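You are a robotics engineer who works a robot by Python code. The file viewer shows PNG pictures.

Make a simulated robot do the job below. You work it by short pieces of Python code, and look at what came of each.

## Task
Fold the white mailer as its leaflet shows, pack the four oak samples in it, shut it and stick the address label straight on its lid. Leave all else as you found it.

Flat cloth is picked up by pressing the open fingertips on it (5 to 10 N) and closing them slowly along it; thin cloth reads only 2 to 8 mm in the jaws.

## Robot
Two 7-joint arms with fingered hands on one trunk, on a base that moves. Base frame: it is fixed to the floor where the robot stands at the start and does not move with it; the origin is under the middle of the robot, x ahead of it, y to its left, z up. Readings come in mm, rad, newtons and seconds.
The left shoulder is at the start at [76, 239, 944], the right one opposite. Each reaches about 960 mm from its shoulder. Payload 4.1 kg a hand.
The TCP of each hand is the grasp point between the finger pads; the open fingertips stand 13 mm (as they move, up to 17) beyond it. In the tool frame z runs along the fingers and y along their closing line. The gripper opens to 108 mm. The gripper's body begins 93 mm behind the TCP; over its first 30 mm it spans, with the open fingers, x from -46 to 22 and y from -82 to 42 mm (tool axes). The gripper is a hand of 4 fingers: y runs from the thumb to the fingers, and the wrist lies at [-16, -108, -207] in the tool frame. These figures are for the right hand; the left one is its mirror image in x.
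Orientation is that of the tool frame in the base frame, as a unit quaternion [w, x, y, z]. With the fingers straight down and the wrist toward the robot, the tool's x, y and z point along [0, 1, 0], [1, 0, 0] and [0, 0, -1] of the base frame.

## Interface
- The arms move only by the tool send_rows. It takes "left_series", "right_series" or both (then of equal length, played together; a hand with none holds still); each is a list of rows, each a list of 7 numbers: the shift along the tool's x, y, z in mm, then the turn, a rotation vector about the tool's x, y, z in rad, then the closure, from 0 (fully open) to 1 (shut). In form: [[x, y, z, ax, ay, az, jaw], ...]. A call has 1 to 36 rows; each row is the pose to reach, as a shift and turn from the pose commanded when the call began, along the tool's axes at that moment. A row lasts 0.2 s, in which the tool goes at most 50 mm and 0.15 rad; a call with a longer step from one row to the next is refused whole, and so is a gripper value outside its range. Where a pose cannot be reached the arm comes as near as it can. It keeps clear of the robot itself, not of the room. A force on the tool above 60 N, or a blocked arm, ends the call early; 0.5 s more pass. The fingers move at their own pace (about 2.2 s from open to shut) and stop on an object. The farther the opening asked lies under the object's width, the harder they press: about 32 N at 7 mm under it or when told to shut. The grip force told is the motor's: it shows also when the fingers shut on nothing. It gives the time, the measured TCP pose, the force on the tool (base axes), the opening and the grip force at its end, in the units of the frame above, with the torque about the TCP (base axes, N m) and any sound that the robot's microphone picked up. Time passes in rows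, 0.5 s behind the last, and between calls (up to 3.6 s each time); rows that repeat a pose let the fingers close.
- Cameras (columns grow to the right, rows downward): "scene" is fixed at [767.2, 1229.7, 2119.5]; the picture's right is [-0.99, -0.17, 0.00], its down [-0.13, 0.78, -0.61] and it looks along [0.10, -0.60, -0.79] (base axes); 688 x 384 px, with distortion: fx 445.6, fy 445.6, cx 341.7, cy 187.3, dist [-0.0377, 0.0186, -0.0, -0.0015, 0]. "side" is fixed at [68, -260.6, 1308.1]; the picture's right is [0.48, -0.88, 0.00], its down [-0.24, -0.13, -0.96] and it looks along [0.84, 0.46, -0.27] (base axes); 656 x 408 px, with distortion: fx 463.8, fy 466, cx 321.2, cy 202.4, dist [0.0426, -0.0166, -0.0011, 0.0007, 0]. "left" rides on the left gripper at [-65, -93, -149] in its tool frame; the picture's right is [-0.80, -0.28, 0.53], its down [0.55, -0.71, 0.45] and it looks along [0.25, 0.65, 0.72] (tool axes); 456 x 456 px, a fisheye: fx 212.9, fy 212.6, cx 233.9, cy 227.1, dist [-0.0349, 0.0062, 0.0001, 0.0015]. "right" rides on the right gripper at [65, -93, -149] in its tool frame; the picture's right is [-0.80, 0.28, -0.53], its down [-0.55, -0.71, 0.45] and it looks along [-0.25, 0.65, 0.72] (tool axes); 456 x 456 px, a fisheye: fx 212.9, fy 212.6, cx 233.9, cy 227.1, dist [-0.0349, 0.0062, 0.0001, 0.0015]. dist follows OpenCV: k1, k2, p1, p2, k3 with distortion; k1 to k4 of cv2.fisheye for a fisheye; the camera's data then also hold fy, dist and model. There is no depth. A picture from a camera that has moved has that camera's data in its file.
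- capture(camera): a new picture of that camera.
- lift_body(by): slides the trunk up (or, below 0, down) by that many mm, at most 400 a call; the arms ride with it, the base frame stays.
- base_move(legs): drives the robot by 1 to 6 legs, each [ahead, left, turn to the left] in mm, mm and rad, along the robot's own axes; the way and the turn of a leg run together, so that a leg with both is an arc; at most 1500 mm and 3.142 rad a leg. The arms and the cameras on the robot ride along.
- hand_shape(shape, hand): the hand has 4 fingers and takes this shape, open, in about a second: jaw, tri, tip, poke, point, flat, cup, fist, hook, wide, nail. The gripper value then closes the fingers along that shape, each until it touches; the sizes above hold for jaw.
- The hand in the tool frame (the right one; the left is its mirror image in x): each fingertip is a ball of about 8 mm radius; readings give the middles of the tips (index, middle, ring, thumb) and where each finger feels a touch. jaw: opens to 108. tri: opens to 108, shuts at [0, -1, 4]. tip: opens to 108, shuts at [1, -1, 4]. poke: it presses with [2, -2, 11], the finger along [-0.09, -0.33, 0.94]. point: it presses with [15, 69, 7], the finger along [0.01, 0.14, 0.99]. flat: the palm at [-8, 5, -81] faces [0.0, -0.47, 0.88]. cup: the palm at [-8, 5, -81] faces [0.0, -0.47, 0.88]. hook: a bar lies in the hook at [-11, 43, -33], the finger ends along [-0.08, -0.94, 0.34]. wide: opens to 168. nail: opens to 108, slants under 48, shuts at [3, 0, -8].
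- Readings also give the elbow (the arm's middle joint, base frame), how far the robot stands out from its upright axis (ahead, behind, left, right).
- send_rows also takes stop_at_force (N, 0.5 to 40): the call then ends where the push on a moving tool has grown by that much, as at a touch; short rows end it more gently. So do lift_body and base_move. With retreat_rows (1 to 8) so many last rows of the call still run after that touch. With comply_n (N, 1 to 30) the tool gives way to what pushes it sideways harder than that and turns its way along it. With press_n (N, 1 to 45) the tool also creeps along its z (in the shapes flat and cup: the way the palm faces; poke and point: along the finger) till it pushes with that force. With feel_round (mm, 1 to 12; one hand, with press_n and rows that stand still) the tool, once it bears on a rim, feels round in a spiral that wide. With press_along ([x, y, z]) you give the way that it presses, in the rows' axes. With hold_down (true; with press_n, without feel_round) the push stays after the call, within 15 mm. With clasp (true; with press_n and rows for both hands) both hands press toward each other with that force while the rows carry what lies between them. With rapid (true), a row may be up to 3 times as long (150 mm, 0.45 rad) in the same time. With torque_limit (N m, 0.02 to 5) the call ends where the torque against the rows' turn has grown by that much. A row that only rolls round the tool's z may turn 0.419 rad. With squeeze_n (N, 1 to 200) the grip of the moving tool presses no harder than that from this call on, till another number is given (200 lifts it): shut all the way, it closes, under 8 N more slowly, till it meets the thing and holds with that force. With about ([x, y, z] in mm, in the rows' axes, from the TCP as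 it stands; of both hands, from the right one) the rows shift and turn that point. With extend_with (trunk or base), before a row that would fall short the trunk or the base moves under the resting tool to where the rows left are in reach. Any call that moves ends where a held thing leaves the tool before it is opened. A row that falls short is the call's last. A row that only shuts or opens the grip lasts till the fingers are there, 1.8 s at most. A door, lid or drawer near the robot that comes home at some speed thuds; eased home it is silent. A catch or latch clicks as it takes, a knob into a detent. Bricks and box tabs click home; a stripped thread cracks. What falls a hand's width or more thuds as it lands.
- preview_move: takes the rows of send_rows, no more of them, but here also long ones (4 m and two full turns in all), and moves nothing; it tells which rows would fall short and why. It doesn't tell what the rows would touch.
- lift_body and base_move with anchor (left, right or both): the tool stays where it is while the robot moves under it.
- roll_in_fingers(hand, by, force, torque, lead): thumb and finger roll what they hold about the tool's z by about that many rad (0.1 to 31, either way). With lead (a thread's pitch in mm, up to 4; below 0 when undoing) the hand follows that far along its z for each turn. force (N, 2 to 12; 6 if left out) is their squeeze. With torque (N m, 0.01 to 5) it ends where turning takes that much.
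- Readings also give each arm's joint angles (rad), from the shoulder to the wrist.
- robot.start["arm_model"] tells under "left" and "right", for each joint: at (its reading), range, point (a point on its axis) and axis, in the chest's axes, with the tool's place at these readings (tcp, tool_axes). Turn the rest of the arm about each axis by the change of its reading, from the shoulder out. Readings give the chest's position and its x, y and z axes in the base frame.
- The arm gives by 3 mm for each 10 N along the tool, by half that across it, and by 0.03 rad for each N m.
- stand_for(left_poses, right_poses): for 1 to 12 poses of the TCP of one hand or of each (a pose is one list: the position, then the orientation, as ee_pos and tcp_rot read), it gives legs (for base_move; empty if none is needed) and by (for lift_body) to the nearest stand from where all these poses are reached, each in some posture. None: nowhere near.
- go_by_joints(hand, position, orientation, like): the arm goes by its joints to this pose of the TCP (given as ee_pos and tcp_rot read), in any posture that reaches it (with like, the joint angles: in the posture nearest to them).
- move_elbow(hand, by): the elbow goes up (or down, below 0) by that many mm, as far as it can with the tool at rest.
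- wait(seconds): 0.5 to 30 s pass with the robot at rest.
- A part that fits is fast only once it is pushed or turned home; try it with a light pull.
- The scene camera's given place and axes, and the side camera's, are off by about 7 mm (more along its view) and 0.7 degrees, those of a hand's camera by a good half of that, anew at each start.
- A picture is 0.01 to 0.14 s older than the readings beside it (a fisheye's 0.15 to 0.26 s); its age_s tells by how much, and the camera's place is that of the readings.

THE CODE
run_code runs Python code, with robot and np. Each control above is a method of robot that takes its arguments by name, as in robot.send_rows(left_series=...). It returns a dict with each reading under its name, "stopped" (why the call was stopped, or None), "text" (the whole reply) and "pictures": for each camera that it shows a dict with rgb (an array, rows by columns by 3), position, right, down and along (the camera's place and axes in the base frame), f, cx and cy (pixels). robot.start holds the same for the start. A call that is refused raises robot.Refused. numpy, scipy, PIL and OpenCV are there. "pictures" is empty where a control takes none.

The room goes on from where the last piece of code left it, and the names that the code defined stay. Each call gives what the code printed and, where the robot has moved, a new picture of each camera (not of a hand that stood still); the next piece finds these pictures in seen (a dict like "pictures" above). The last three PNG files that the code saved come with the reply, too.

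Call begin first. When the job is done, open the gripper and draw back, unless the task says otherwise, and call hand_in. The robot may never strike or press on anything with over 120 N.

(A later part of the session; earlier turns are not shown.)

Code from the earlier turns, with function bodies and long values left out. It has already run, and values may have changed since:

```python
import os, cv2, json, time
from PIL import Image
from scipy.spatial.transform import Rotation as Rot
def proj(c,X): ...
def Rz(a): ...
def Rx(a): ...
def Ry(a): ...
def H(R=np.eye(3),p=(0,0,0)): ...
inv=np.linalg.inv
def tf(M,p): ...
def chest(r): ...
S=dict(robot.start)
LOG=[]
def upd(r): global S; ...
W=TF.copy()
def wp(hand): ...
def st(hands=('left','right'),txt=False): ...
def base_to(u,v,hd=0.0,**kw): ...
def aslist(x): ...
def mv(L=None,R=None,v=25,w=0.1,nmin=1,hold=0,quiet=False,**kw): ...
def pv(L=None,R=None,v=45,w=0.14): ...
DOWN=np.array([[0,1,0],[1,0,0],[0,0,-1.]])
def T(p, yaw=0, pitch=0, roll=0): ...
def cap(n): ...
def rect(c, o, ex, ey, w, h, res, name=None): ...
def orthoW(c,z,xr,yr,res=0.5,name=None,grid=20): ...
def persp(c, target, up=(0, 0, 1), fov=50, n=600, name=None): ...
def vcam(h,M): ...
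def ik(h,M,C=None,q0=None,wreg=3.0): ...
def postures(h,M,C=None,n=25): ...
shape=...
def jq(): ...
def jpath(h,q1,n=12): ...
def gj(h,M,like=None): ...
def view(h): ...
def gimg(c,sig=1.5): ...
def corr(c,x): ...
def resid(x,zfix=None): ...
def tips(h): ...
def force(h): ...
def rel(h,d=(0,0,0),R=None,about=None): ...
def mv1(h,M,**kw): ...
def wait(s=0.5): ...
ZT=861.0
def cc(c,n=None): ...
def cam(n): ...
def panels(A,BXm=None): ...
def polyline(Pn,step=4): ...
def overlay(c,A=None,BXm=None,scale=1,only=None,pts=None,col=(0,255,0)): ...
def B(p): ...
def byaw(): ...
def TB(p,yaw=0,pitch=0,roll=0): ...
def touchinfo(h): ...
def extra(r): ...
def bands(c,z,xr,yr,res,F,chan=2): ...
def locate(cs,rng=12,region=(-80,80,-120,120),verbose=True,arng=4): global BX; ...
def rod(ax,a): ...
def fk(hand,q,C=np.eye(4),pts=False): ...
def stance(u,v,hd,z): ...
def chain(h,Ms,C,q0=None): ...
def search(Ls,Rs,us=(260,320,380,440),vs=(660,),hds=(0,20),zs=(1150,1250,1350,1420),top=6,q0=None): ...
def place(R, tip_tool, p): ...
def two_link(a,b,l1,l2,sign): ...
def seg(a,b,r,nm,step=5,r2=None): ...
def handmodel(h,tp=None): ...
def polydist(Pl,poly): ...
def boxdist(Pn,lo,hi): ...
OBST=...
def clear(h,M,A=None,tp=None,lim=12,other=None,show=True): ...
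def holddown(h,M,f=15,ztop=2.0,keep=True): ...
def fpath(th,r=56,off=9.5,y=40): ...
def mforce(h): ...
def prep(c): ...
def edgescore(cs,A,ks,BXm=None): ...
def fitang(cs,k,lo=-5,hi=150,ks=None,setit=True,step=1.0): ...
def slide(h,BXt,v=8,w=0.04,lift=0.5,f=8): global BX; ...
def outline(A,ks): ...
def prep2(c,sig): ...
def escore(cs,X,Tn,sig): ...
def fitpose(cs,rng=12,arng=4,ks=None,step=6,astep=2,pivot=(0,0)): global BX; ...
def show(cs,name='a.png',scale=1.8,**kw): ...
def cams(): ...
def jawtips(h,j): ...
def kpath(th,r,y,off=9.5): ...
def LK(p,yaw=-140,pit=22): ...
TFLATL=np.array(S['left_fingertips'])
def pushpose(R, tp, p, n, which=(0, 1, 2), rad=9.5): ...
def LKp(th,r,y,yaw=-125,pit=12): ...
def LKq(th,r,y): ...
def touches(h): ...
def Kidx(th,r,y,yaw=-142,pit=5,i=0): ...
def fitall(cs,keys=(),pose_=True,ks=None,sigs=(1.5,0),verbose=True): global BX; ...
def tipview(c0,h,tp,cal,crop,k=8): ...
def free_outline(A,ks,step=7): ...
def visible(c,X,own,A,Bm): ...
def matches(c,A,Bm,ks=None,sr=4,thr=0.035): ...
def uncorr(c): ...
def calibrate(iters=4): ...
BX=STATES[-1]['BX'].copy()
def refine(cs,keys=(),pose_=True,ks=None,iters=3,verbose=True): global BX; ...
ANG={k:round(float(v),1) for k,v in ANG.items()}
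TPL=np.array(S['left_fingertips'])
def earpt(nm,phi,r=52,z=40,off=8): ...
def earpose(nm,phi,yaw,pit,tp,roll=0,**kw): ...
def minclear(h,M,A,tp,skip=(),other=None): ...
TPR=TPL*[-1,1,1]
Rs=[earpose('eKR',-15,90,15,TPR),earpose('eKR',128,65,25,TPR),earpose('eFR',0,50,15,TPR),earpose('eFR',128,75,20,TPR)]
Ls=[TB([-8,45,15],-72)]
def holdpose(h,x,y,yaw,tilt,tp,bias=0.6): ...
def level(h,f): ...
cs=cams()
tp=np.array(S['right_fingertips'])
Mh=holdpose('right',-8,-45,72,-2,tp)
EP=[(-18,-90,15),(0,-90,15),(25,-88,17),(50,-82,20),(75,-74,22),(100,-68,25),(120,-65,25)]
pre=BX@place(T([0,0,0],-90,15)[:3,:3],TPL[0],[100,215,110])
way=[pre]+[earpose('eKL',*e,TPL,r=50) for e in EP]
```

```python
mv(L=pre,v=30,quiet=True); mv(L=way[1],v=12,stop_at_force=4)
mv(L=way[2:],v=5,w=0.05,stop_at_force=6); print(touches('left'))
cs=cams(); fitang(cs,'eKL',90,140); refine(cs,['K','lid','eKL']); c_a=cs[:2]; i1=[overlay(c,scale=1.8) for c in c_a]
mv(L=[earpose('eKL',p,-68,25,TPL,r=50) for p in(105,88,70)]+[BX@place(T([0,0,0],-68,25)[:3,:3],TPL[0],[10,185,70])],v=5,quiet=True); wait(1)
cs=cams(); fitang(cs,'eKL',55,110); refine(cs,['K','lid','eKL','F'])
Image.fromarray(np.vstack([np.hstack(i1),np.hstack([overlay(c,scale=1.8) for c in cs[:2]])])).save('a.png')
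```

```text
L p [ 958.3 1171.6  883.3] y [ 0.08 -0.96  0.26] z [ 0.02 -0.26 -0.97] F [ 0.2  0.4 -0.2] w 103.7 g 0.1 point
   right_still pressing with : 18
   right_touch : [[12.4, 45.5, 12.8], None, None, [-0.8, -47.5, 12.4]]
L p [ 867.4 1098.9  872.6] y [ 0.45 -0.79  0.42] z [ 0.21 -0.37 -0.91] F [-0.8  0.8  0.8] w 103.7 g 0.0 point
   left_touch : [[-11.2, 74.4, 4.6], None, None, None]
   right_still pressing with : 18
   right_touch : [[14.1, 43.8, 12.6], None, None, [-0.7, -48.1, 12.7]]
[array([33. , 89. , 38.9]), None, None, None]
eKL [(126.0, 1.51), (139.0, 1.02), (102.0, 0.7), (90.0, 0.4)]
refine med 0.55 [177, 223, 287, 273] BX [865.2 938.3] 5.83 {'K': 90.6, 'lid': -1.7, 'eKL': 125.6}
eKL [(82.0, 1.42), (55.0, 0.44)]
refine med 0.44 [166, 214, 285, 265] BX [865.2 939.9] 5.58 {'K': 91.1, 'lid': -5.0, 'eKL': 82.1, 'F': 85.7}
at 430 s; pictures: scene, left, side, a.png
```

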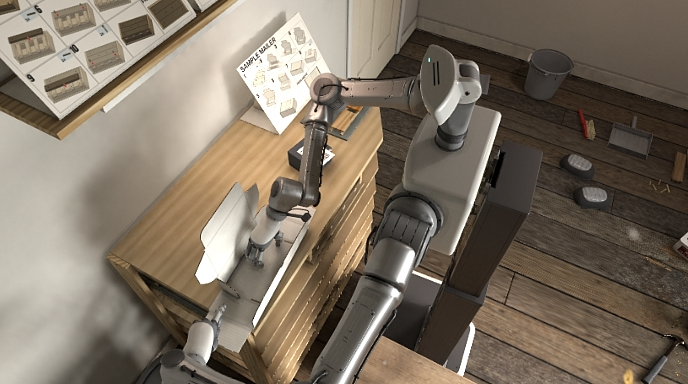

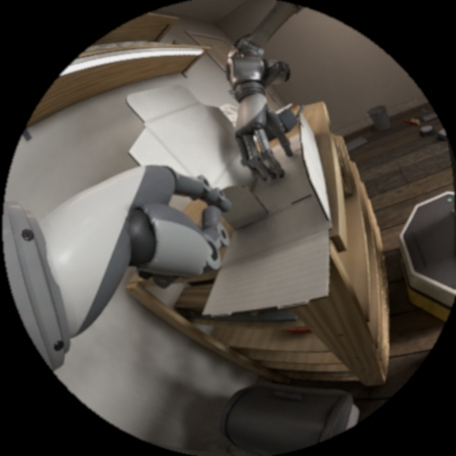

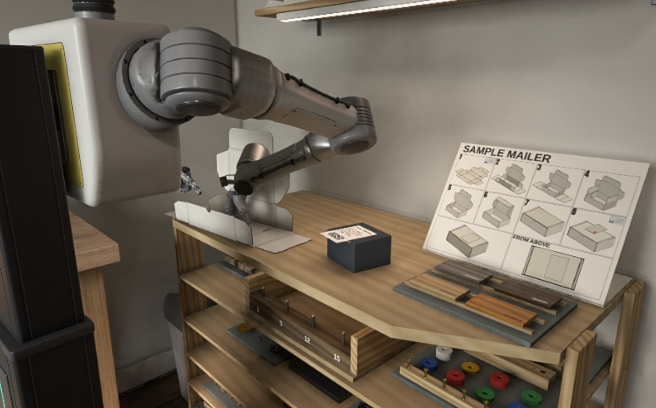

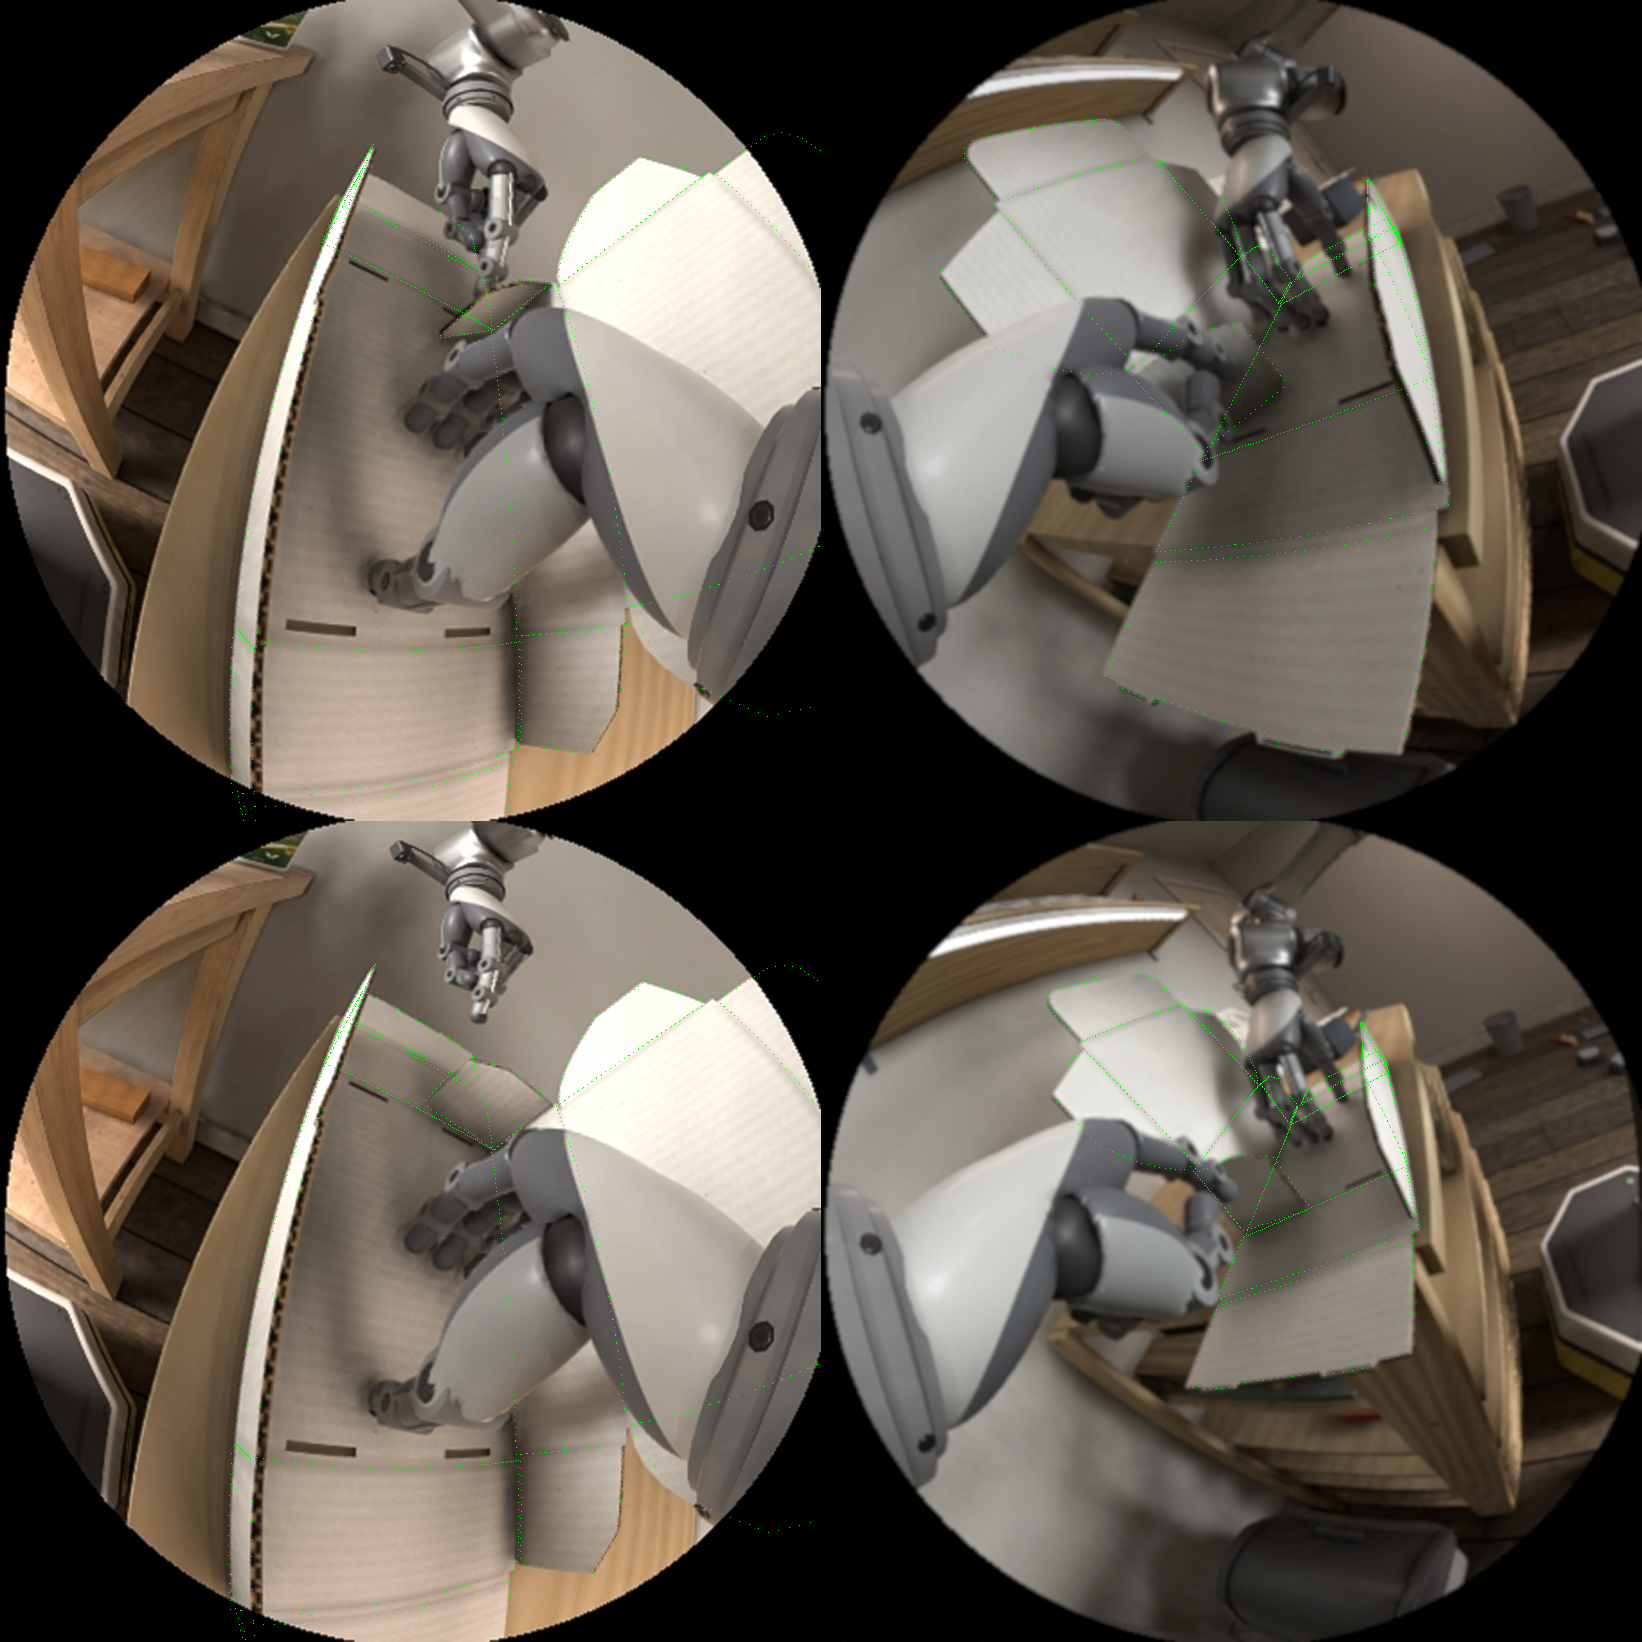

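```python
def panelpt(k,A,x,y,off):
    M,_=panels({**ANG,**A},np.eye(4))[k]; return tf(M,[x,y,-off])
def earpose(nm,phi,yaw,pit,tp,roll=0,r=50,z=39,off=8):
    sg={'eFR':1,'eFL':-1,'eKL':1,'eKR':-1}[nm]
    return BX@place(T([0,0,0],yaw,pit,roll)[:3,:3],tp[0],panelpt(nm,{nm:phi},r,-sg*z,off))
print(inv(BX)@earpose('eKL',120,-65,25,TPL)@np.r_[TPL[0],1])
mv(L=[earpose('eKL',p,-66,25,TPL) for p in(70,90,105,118,129)],v=5,stop_at_force=6); print(touches('left'))
cs=cams(); fitang(cs,'eKL',110,150); refine(cs,['K','lid','eKL'])
mv(L=[earpose('eKL',p,-68,25,TPL) for p in(115,100,85,70)]+[BX@place(T([0,0,0],-68,25)[:3,:3],TPL[0],[0,215,70])],v=5,quiet=True); wait(1)
cs=cams(); fitang(cs,'eKL',70,110); refine(cs,['K','lid','eKL','F'])
EPF=[(-18,-50,15),(0,-50,15),(25,-55,17),(50,-62,20),(75,-70,20),(100,-75,20),(116,-75,20),(129,-75,20)]
preF=[BX@place(T([0,0,0],-55,15)[:3,:3],TPL[0],p) for p in([-50,230,70],[-100,205,50])]
wayF=[earpose('eFL',*e,TPL) for e in EPF]
for M in preF: clear('left',M,lim=15)
for M,e in zip(wayF,EPF): clear('left',M,{**ANG,'eFL':max(0,e[0])},TPL,lim=14,other=wp('right'))
pv(L=preF+wayF)
```

```text
[25.459 93.928 39.185  1.   ]
L p [ 870.3 1091.3  870. ] y [ 0.45 -0.79  0.42] z [ 0.21 -0.36 -0.91] F [-0.7  1.1 -0.3] w 103.7 g 0.1 point
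   left_touch : [[-10.8, 75.0, 6.3], None, None, None]
   right_still pressing with : 18
   right_touch : [[13.1, 44.7, 11.7], None, None, [-1.6, -48.3, 12.2]]
  off target left 2.6 0.006
[array([38.4, 81.1, 34.6]), None, None, None]
eKL [(133.0, 1.74), (145.0, 0.91), (116.0, 0.65)]
refine med 0.53 [175, 236, 272, 275] BX [865.5 939.4] 5.51 {'K': 89.8, 'lid': -3.1, 'eKL': 131.7}
eKL [(92.0, 1.75)]
refine med 0.46 [167, 223, 292, 265] BX [865.7 938.9] 5.59 {'K': 89.4, 'lid': -5.2, 'eKL': 89.4, 'F': 85.5}
l {}
l {}
l {}
l {'idx-eFL': -1.0}
l {'idx-eFL': -1.0}
l {'idx-eFL': -1.0}
l {'idx-eFL': -1.0}
l {'idx-eFL': -1.0}
l {'idx-eFL': -1.0}
l {'idx-eFL': -1.0}
every row is in reach
left fingertips at the last pose, as now bent (base frame): [[1100.0, 717.0, 905.0], [1122.0, 810.0, 937.0], [1138.0, 816.0, 942.0], [1102.0, 759.0, 921.0]]
at 442 s; pictures: scene, left, side
```

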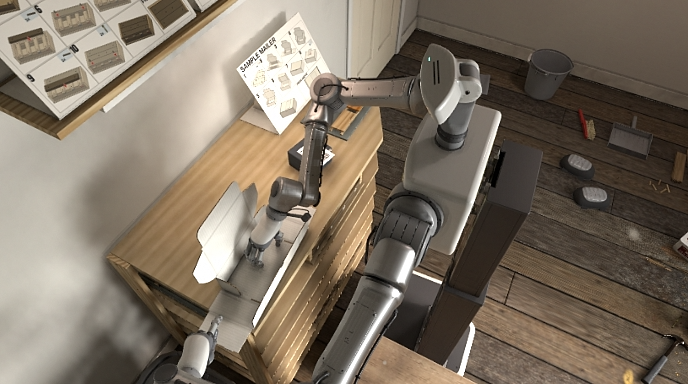

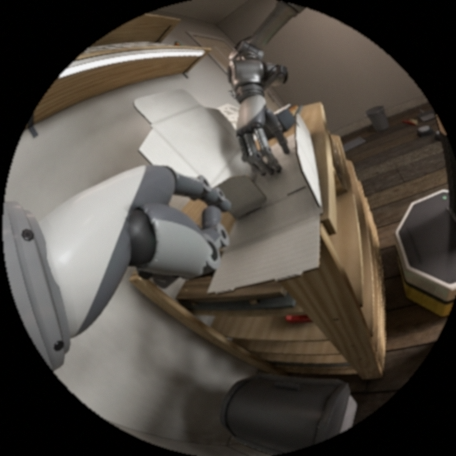

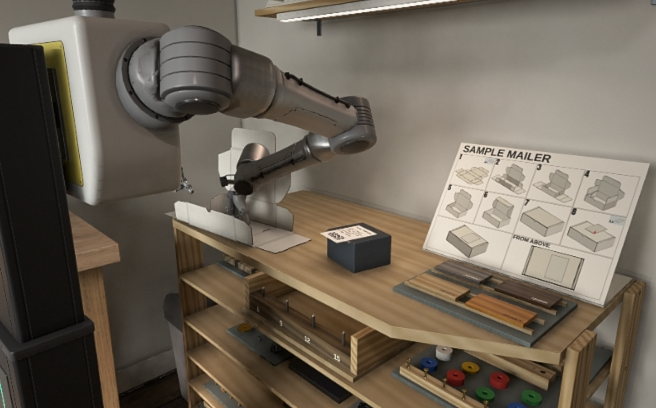

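```python
mv(L=preF,v=20,quiet=True); mv(L=wayF[0],v=10,stop_at_force=4,quiet=True); print(S['stopped'])
mv(L=wayF[1:],v=5,w=0.05,stop_at_force=6); print(touches('left'))
cs=cams(); fitang(cs,'eFL',105,150); refine(cs,['F','eFL'])
mv(L=[earpose('eFL',p,-75,20,TPL) for p in(115,100,85,70)]+[BX@place(T([0,0,0],-75,20)[:3,:3],TPL[0],[-20,215,90])],v=5,quiet=True); wait(1)
cs=cams(); fitang(cs,'eFL',65,110); refine(cs,['K','lid','eKL','eFL','F']); show(cs)
```

```text
None
L p [ 819.1 1087.6  880.6] y [ 0.33 -0.88  0.34] z [ 0.13 -0.32 -0.94] F [-0.1  1.1  0.2] w 0.0 g 0.1 point
   left_touch : [[-19.9, 75.2, 4.5], None, None, None]
   right_still pressing with : 18
   right_touch : [[13.5, 45.4, 12.5], None, None, [-1.3, -47.4, 11.2]]
  off target left 2.5 0.006
[array([-32.6,  77.6,  40.9]), None, None, None]
eFL [(134.0, 1.45), (125.0, 1.22), (148.0, 0.79), (109.0, 0.46)]
refine med 0.6 [153, 203, 265, 235] BX [865.7 939. ] 5.46 {'F': 86.6, 'eFL': 132.4}
eFL [(91.0, 1.2), (81.0, 0.85)]
refine med 0.57 [142, 224, 275, 248] BX [864.9 939.3] 5.48 {'K': 87.0, 'lid': -1.8, 'eKL': 89.7, 'eFL': 89.0, 'F': 85.2}
at 462 s; pictures: scene, left, side, a.png
```

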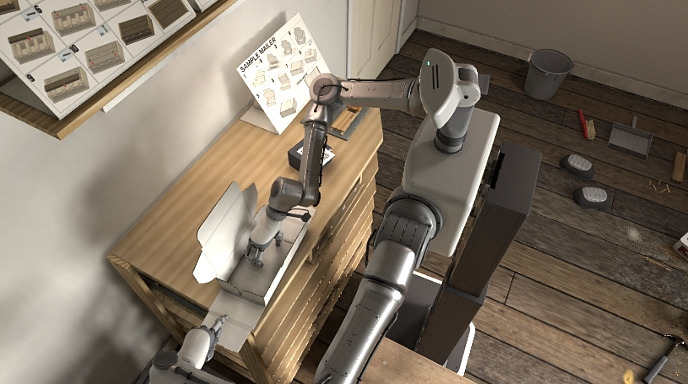

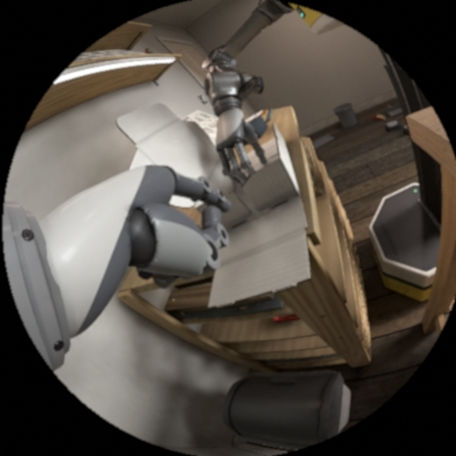

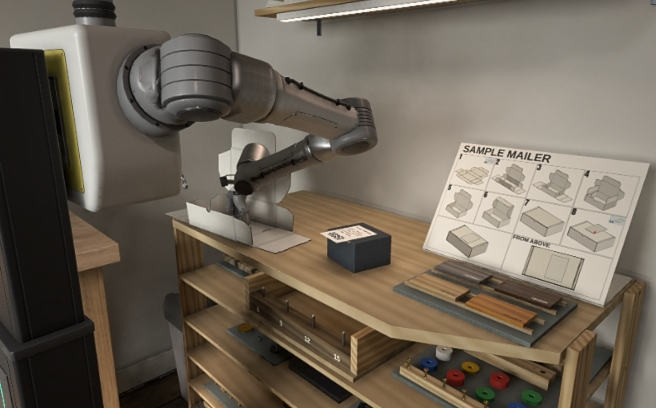

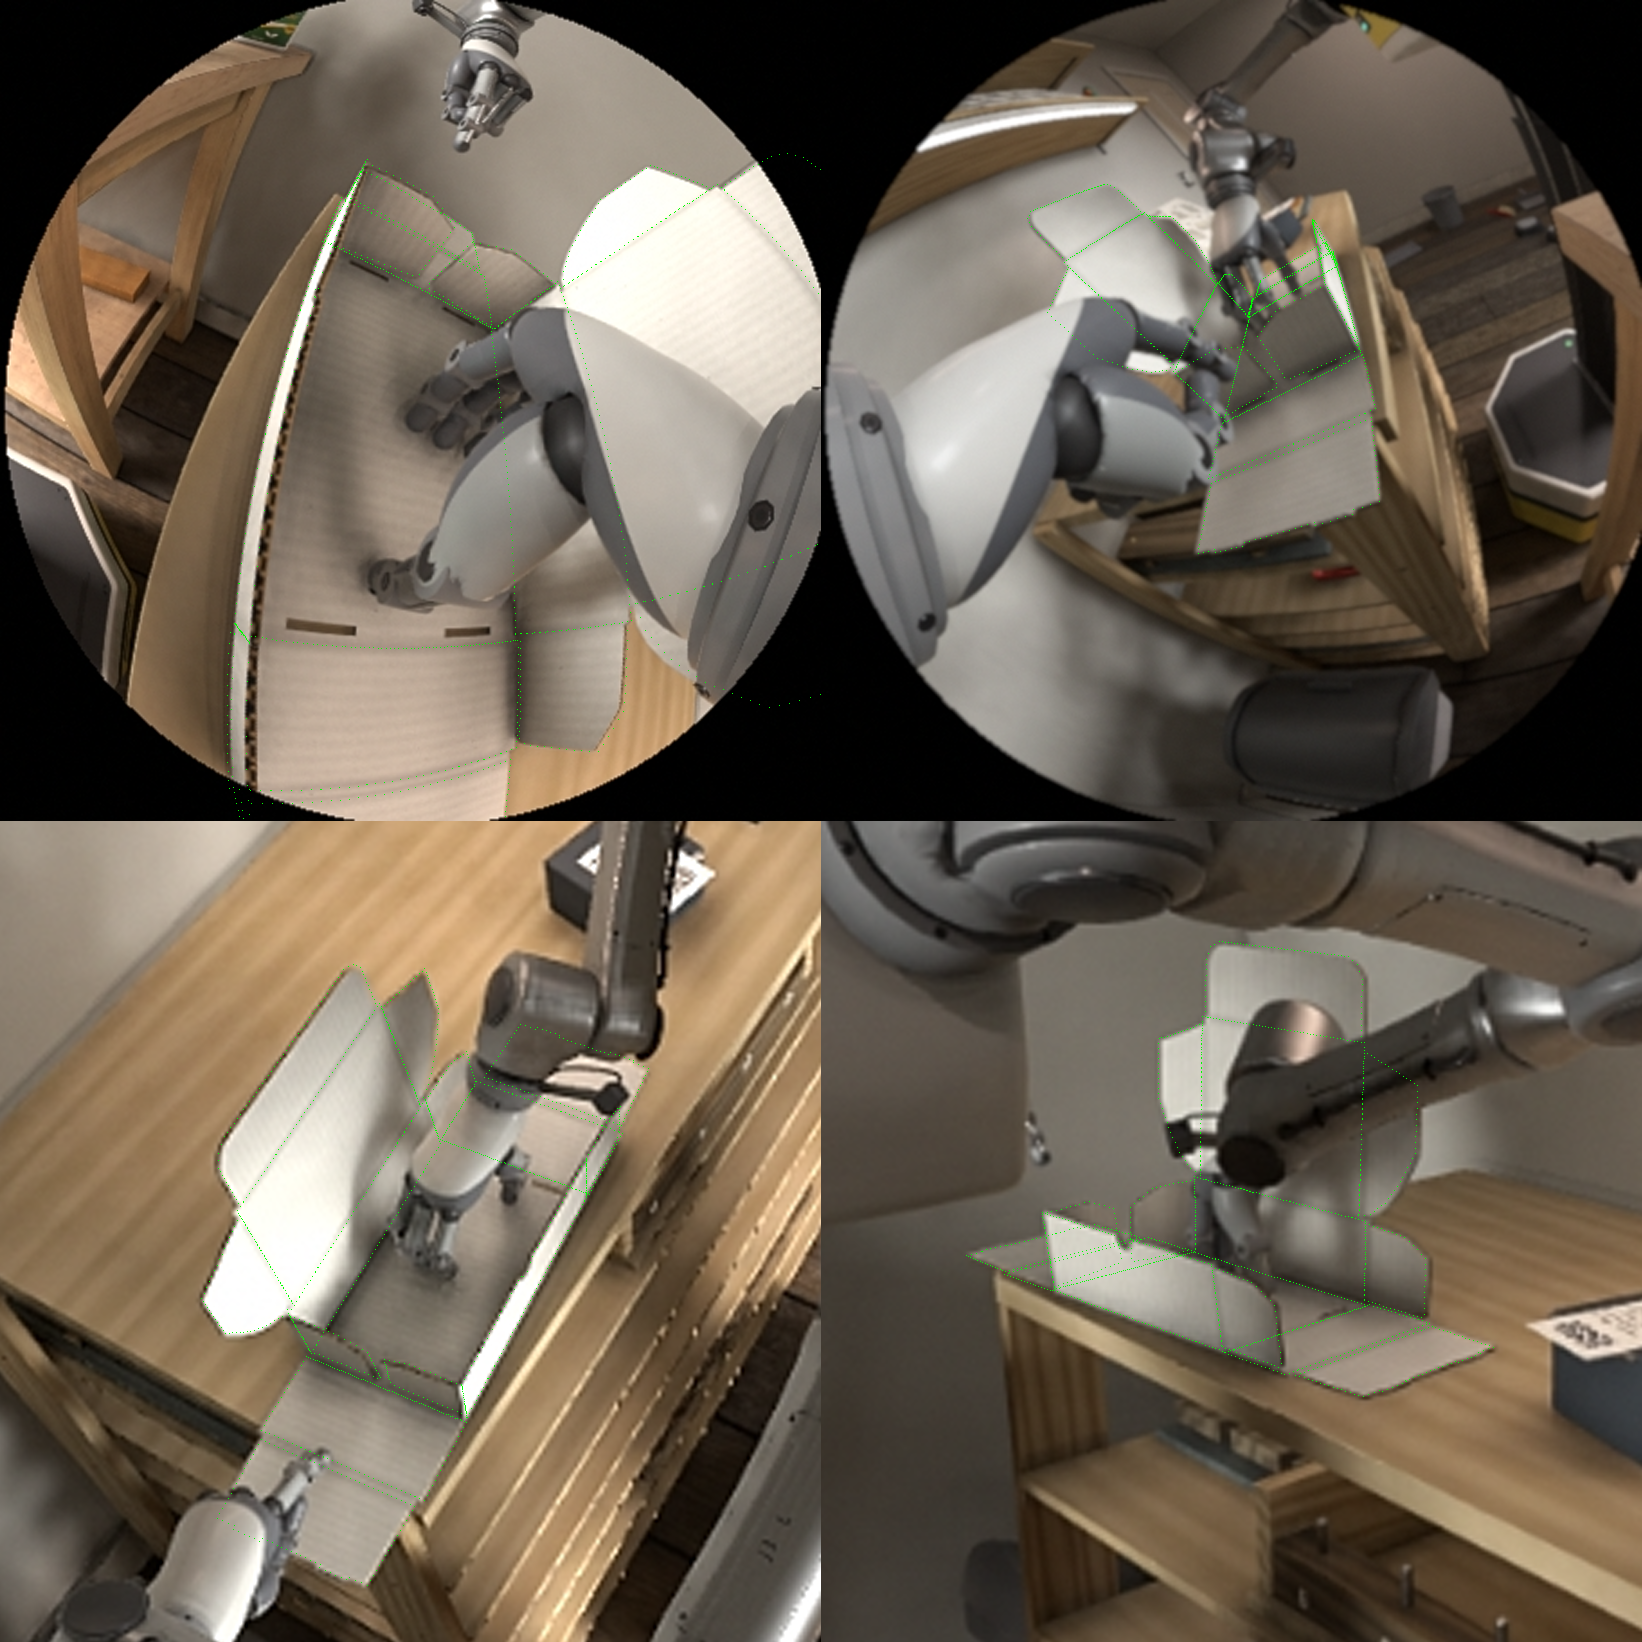

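```python
mv(R=rel('right',(0,0,110)),v=15,quiet=True)
mv(R=TB([-30,-190,170],70,10),v=30,quiet=True); shape('right','point')
mv(L=TB([-20,200,190],-72,0),v=25,quiet=True); shape('left','jaw'); mv(L=(None,0.45),nmin=3,hold=1,quiet=True)
r=upd(robot.lift_body(by=90,anchor='both')); wait(1)
TPR=np.array(S['right_fingertips']); print(TPR)
tp=np.array(S['left_fingertips']); Mh=holdpose('left',-8,25,-72,2,tp); clear('left',Mh,lim=25)
mv(L=TB([-8,25,130],-72,0),v=25,quiet=True)
holddown('left',Mh,18); level('left',18); jq()
cs=cams(); refine(cs,['K','lid','eKL','eFL','F'])
EP=[(-18,90,15),(0,90,15),(25,88,17),(50,82,20),(75,74,22),(100,68,25),(116,66,25),(128,66,25)]
pre=BX@place(T([0,0,0],90,15)[:3,:3],TPR[0],[100,-215,110])
way=[earpose('eKR',*e,TPR) for e in EP]; clear('right',pre,lim=25)
for M,e in zip(way,EP): clear('right',M,{**ANG,'eKR':max(0,e[0])},TPR,lim=20,other=wp('left'))
pv(R=[pre]+way)
for q,e,m,ps in chain('right',[pre]+way[::2],chest(S)): print(q.round(2),round(m,2),round(e,1),ps[3].round(0),ps[5].round(0))
```

```text
[[ 15.3  67.7   0.5]
 [-11.2  -7.3 -60.7]
 [-27.6 -10.1 -67.2]
 [ 10.6  34.1 -29.5]]
l {'ring-base': 6.1, 'thumb-base': 0.9, 'idx-base': 0.4, 'mid-base': 1.7, 'ring-table': 8.2, 'thumb-table': 3.0, 'idx-table': 2.5, 'mid-table': 3.8}
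L p [856.1 965.4 875.3] y [ 0.4  -0.92  0.01] z [ 0.04  0.01 -1.  ] F [-2.5  0.8 16.8] w 59.7 g 0.0 jaw
   left_mean force : [-2.08, 1.06, 15.33]
   left_still pressing with : 18
   left_touch : [[-12.9, 39.0, 12.9], None, None, [-0.2, -43.1, 11.7]]
   right_mean force : [0.12, 0.15, 0.1]
level [array([ -6. , -14.3,   1.3]), None, None, array([-19.4,  67.7,   2.2])] [-2.5  0.8 16.8]
left [ 0.24  1.07 -0.75  2.04  1.2  -0.79 -0.54] elbow [ 529. 1228. 1174.]
right [ 1.18  0.77 -1.68  2.23  0.39 -0.64  0.96] elbow [ 843.  272. 1291.]
chest [ 403.  658. 1363.]
refine med 0.59 [219, 153, 292, 260] BX [864.6 940. ] 5.58 {'K': 87.2, 'lid': -1.7, 'eKL': 90.6, 'eFL': 88.9, 'F': 83.8}
r {}
r {'idx-eKR': 13.2}
r {'thumb-eKR': 15.7, 'idx-eKR': -1.7}
r {'idx-eKR': -1.0}
r {'idx-eKR': -1.0}
r {'idx-eKR': -1.0}
r {'idx-eKR': -1.0}
r {'idx-eKR': -1.0}
r {'idx-eKR': -1.0}
every row is in reach
right fingertips at the last pose, as now bent (base frame): [[1125.0, 535.0, 904.0], [1090.0, 444.0, 927.0], [1100.0, 430.0, 932.0], [1103.0, 498.0, 915.0]]
[ 1.11  0.72 -1.63  1.28 -0.49  0.62  1.47] 0.93 0.0 [ 840.  281. 1259.] [1038.  516. 1126.]
[ 0.93  0.49 -1.39  1.01 -0.8   0.71  1.55] 0.89 0.0 [ 820.  343. 1171.] [1031.  574. 1055.]
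[ 0.86  0.56 -1.36  1.2  -0.88  0.61  1.62] 0.97 0.0 [ 800.  307. 1160.] [ 987.  560. 1049.]
[ 0.82  0.63 -1.54  1.5  -0.7   0.1   1.62] 1.01 0.0 [ 785.  279. 1157.] [ 894.  568. 1030.]
[ 0.73  0.56 -1.52  1.6  -0.38 -0.17  1.27] 0.91 0.0 [ 762.  295. 1120.] [ 853.  601. 1017.]
at 485 s; pictures: scene, right, left, side
```

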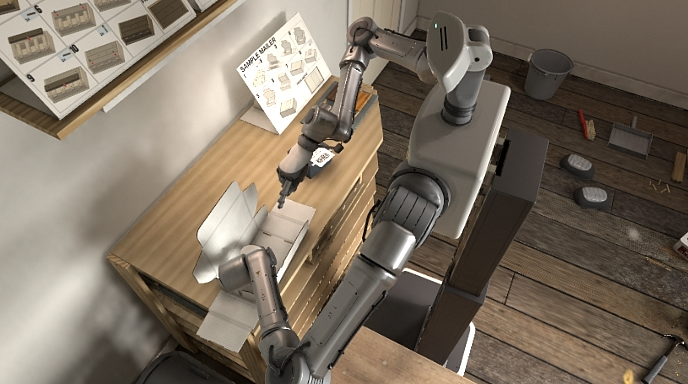

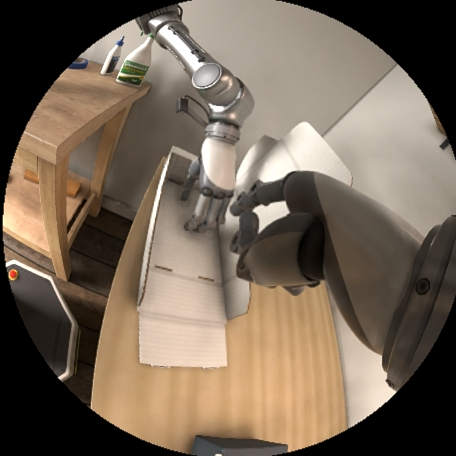

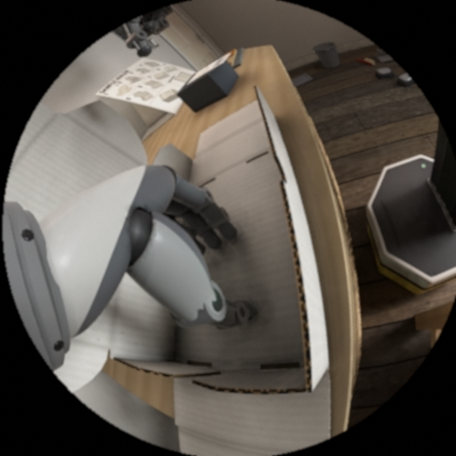

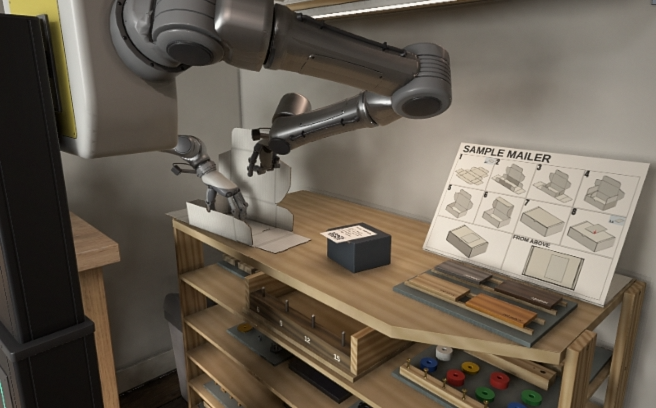

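```python
def armpts(h,q=None,C=None):
    M,ps,axs=fk(h,np.array(S[h+'_joint angles'] if q is None else q),chest(S) if C is None else C,True)
    return tf(inv(W),ps),axs@W[:3,:3]
ims=[]
for c in cs[2:]:
    im=cv2.resize(np.ascontiguousarray(c['rgb']),None,fx=2,fy=2,interpolation=cv2.INTER_CUBIC)
    for h in('left','right'):
        ps,axs=armpts(h)
        for p,col in [(ps[3],(255,0,0)),(ps[5],(255,0,0)),(ps[5]+80*axs[5],(0,255,0)),(ps[5]-80*axs[5],(0,0,255)),(ps[4],(255,255,0)),(ps[3]+70*axs[3],(0,255,0)),(ps[3]-70*axs[3],(0,0,255))]:
            u=proj(c,tf(W,p))[0]*2; cv2.circle(im,(int(u[0]),int(u[1])),4,col,-1)
    ims.append(im[:768,:1300])
Image.fromarray(np.vstack(ims)).save('a.png')
```

```text
at 485 s; pictures: a.png
```

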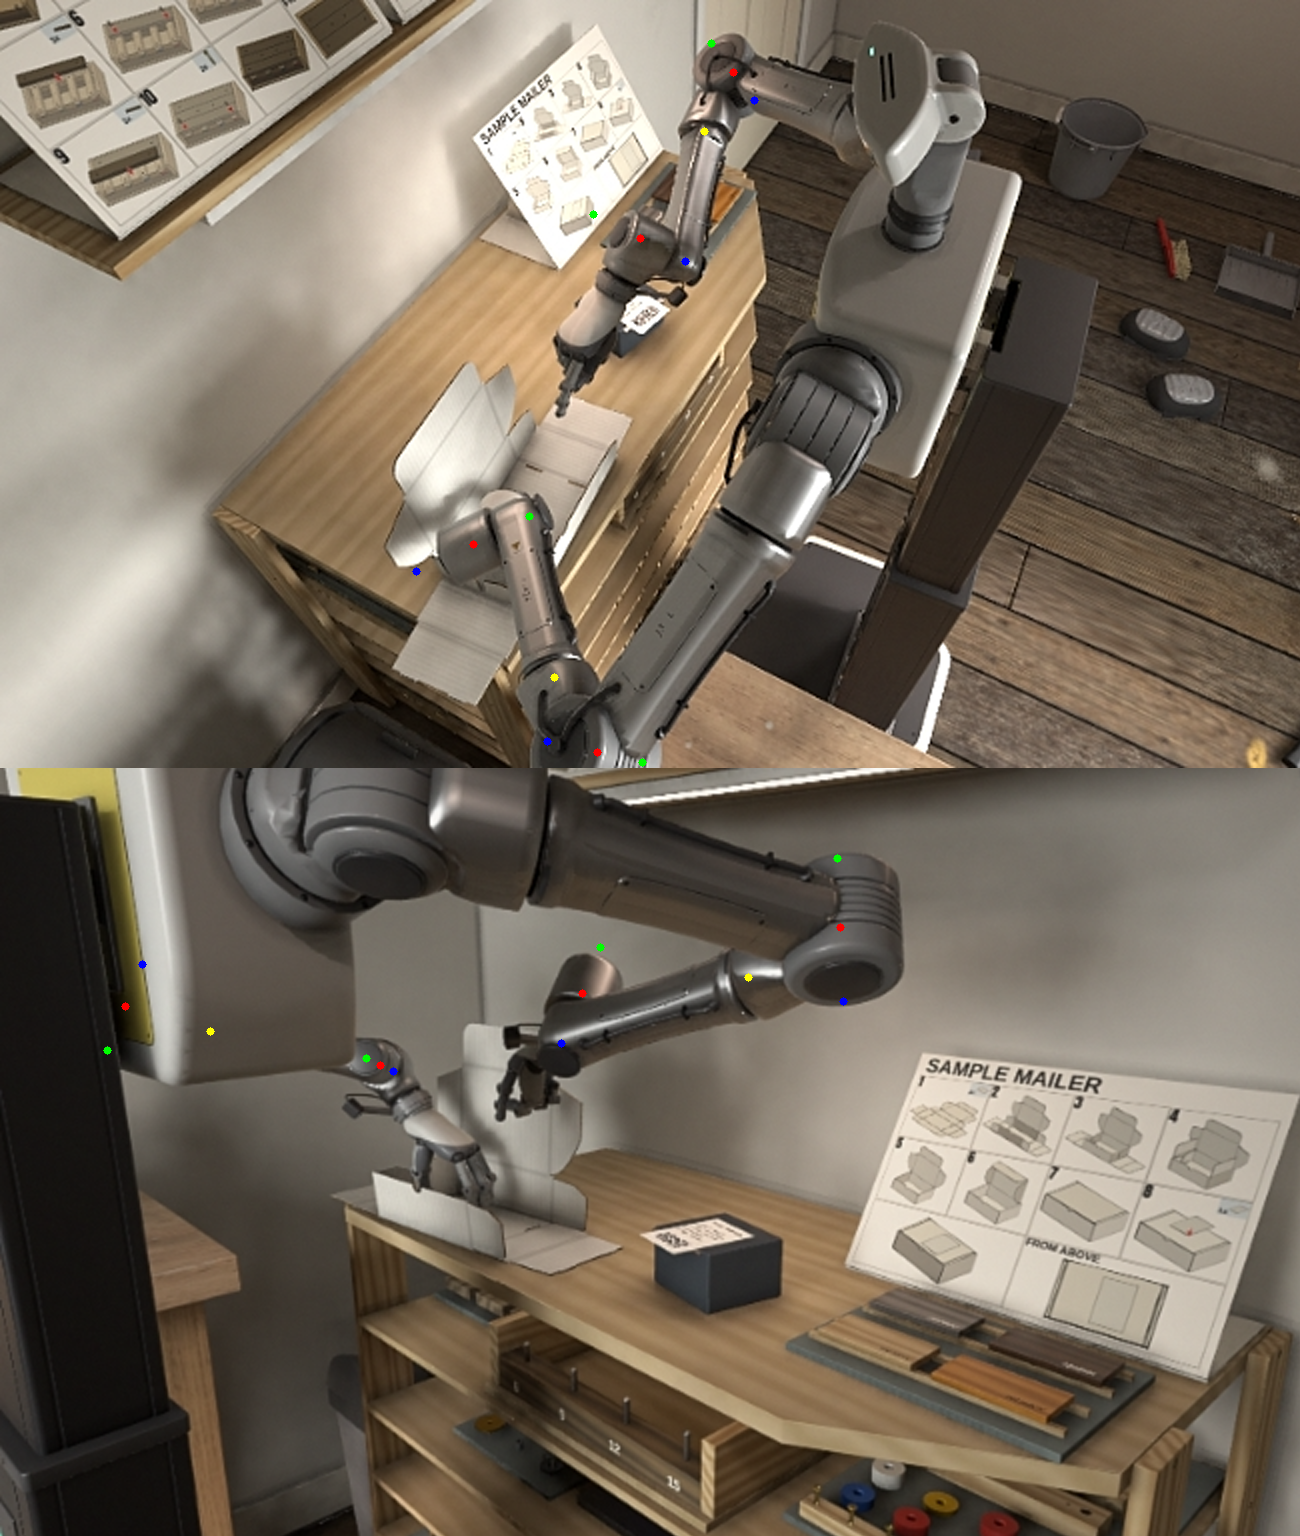

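```python
def armmodel(h,q=None,C=None):
    ps,axs=armpts(h,q,C); sg=1 if h=='left' else -1; e=ps[5]+sg*80*axs[5]
    o=seg(ps[4],e,47,'fore',12,r2=36)+seg(e,ps[5]+sg*85*axs[5],36,'fore',10)+seg(ps[5]-25*axs[5],ps[5]+25*axs[5],50,'wristbox',10)+seg(ps[3]-30*axs[3],ps[3]+30*axs[3],65,'elbow',15)+seg(ps[2],ps[3],58,'upper',20)
    return np.array([p for p,_,_ in o]),np.array([r for _,r,_ in o]),np.array([n for *_,n in o])
def armclear(h,q=None,C=None,A=None,lim=50):
    Pn,rr,nm=armmodel(h,q,C); out={}
    def add(k,d):
        for n in set(nm):
            v=(d-rr)[nm==n].min()
            if v<lim: out[str(n)+'-'+k]=int(round(float(v)))
    for k,(Mp,poly) in panels(ANG if A is None else A).items(): add(k,polydist(tf(inv(Mp),Pn),poly))
    for k,(lo,hi) in OBST.items(): add(k,boxdist(Pn,lo,hi))
    return out
OBST['samples']=((860,55,ZT),(1085,350,890)); OBST['bottles']=((250,1400,870),(540,1600,1150))
def chainc(h,Ms,C=None,q0=None,A=None):
    for q,e,m,ps in chain(h,Ms,chest(S) if C is None else C,q0): print(q.round(2),round(m,2),round(e,1),ps[3].round(0),armclear(h,q,C,A))
print(armclear('right'),armclear('left'))
chainc('right',[pre]+way[::2]+way[-1:])
EP2=[(-18,90,5),(0,90,5),(25,86,8),(50,78,10),(75,68,12),(100,58,14),(116,55,15),(128,55,15)]
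way2=[earpose('eKR',*e,TPR) for e in EP2]
for M,e in zip(way2,EP2): clear('right',M,{**ANG,'eKR':max(0,e[0])},TPR,lim=20,other=wp('left'))
chainc('right',[pre]+way2[::2]+way2[-1:])
```

```text
{} {}
[ 1.11  0.72 -1.63  1.28 -0.49  0.62  1.47] 0.93 0.0 [ 840.  281. 1259.] {}
[ 0.93  0.49 -1.39  1.01 -0.8   0.71  1.55] 0.89 0.0 [ 820.  343. 1171.] {'fore-disp': 20}
[ 0.86  0.56 -1.36  1.2  -0.88  0.61  1.62] 0.97 0.0 [ 800.  307. 1160.] {'fore-disp': 9, 'wristbox-disp': 44}
[ 0.82  0.63 -1.54  1.5  -0.7   0.1   1.62] 1.01 0.0 [ 785.  279. 1157.] {'fore-disp': -14, 'wristbox-disp': 23}
[ 0.73  0.56 -1.52  1.6  -0.38 -0.17  1.27] 0.91 0.0 [ 762.  295. 1120.] {'fore-table': 48, 'fore-disp': -11, 'wristbox-disp': 11}
[ 0.7   0.53 -1.49  1.62 -0.19 -0.21  1.05] 0.9 0.0 [ 756.  304. 1110.] {'fore-disp': 2, 'wristbox-disp': 15}
r {'idx-eKR': 13.1}
r {'thumb-eKR': 15.0, 'idx-eKR': -1.8}
r {'idx-eKR': -1.0}
r {'idx-eKR': -1.0}
r {'idx-eKR': -1.0}
r {'idx-eKR': -1.0}
r {'idx-eKR': -1.0}
r {'idx-eKR': -1.0}
[ 1.11  0.72 -1.63  1.28 -0.49  0.62  1.47] 0.93 0.0 [ 840.  281. 1259.] {}
[ 1.06  0.5  -1.49  1.06 -0.98  0.69  1.82] 0.9 0.0 [ 844.  353. 1210.] {}
[ 1.01  0.59 -1.51  1.28 -1.04  0.53  1.94] 1.0 0.0 [ 831.  313. 1207.] {}
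[ 1.02  0.65 -1.79  1.77  0.03 -0.31  1.14] 0.75 0.0 [ 827.  294. 1214.] {'fore-disp': 41}
[ 0.62  0.49 -1.38  1.84  0.08 -0.69  0.79] 0.67 0.0 [ 732.  309. 1086.] {}
[ 0.54  0.42 -1.27  1.83  0.15 -0.74  0.62] 0.69 0.0 [ 709.  326. 1062.] {}
at 485 s; pictures: none, as the robot has not moved
```

```python
def mvsafe(h,Ms,amin=22,**kw):
    for M in Ms:
        r=mv1(h,M,quiet=True,**kw); o=armclear(h)
        if r['stopped'] or (o and min(o.values())<amin):
            print('HALT',r['stopped'],o); st([h]); return False
    st([h]); print('  arm',armclear(h),touches(h)); return True
pre=BX@place(T([0,0,0],90,5)[:3,:3],TPR[0],[100,-215,110]); clear('right',pre,lim=25)
ok=mvsafe('right',[pre],v=25) and mvsafe('right',way2[:1],v=12,stop_at_force=4) and mvsafe('right',way2[1:],v=5,w=0.05,stop_at_force=6)
jq()
cs=cams(); fitang(cs,'eKR',90,150); refine(cs,['K','lid','eKR']); show(cs)
```

```text
r {}
R p [1007.1  671.4  964.7] y [-0.09  0.99  0.09] z [-0.01  0.09 -1.  ] F [ 0.2 -0.5 -0.1] w 0.0 g 0.1 point
  arm {} []
R p [999.7 725.6 895.9] y [-0.1   0.99  0.09] z [-0.    0.09 -1.  ] F [-0.3 -0.2 -0.4] w 0.0 g 0.0 point
  arm {} []
R p [884.5 791.7 886.5] y [0.47 0.84 0.26] z [ 0.13  0.23 -0.97] F [-0.  -1.6 -0.5] w 103.6 g 0.0 point
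  arm {} [array([ 37.5, -83.7,  39.3]), None, None, None]
left [ 0.24  1.07 -0.75  2.04  1.21 -0.79 -0.54] elbow [ 527. 1229. 1176.]
right [ 0.62  0.47 -1.37  1.83  0.09 -0.7   0.78] elbow [ 736.  316. 1082.]
chest [ 402.  659. 1364.]
eKR [(126.0, 1.68), (149.0, 0.95), (92.0, 0.72), (99.0, 0.63)]
refine med 0.51 [194, 147, 289, 218] BX [866.  940.1] 5.41 {'K': 89.9, 'lid': -3.2, 'eKR': 127.2}
at 503 s; pictures: scene, right, side, a.png
```

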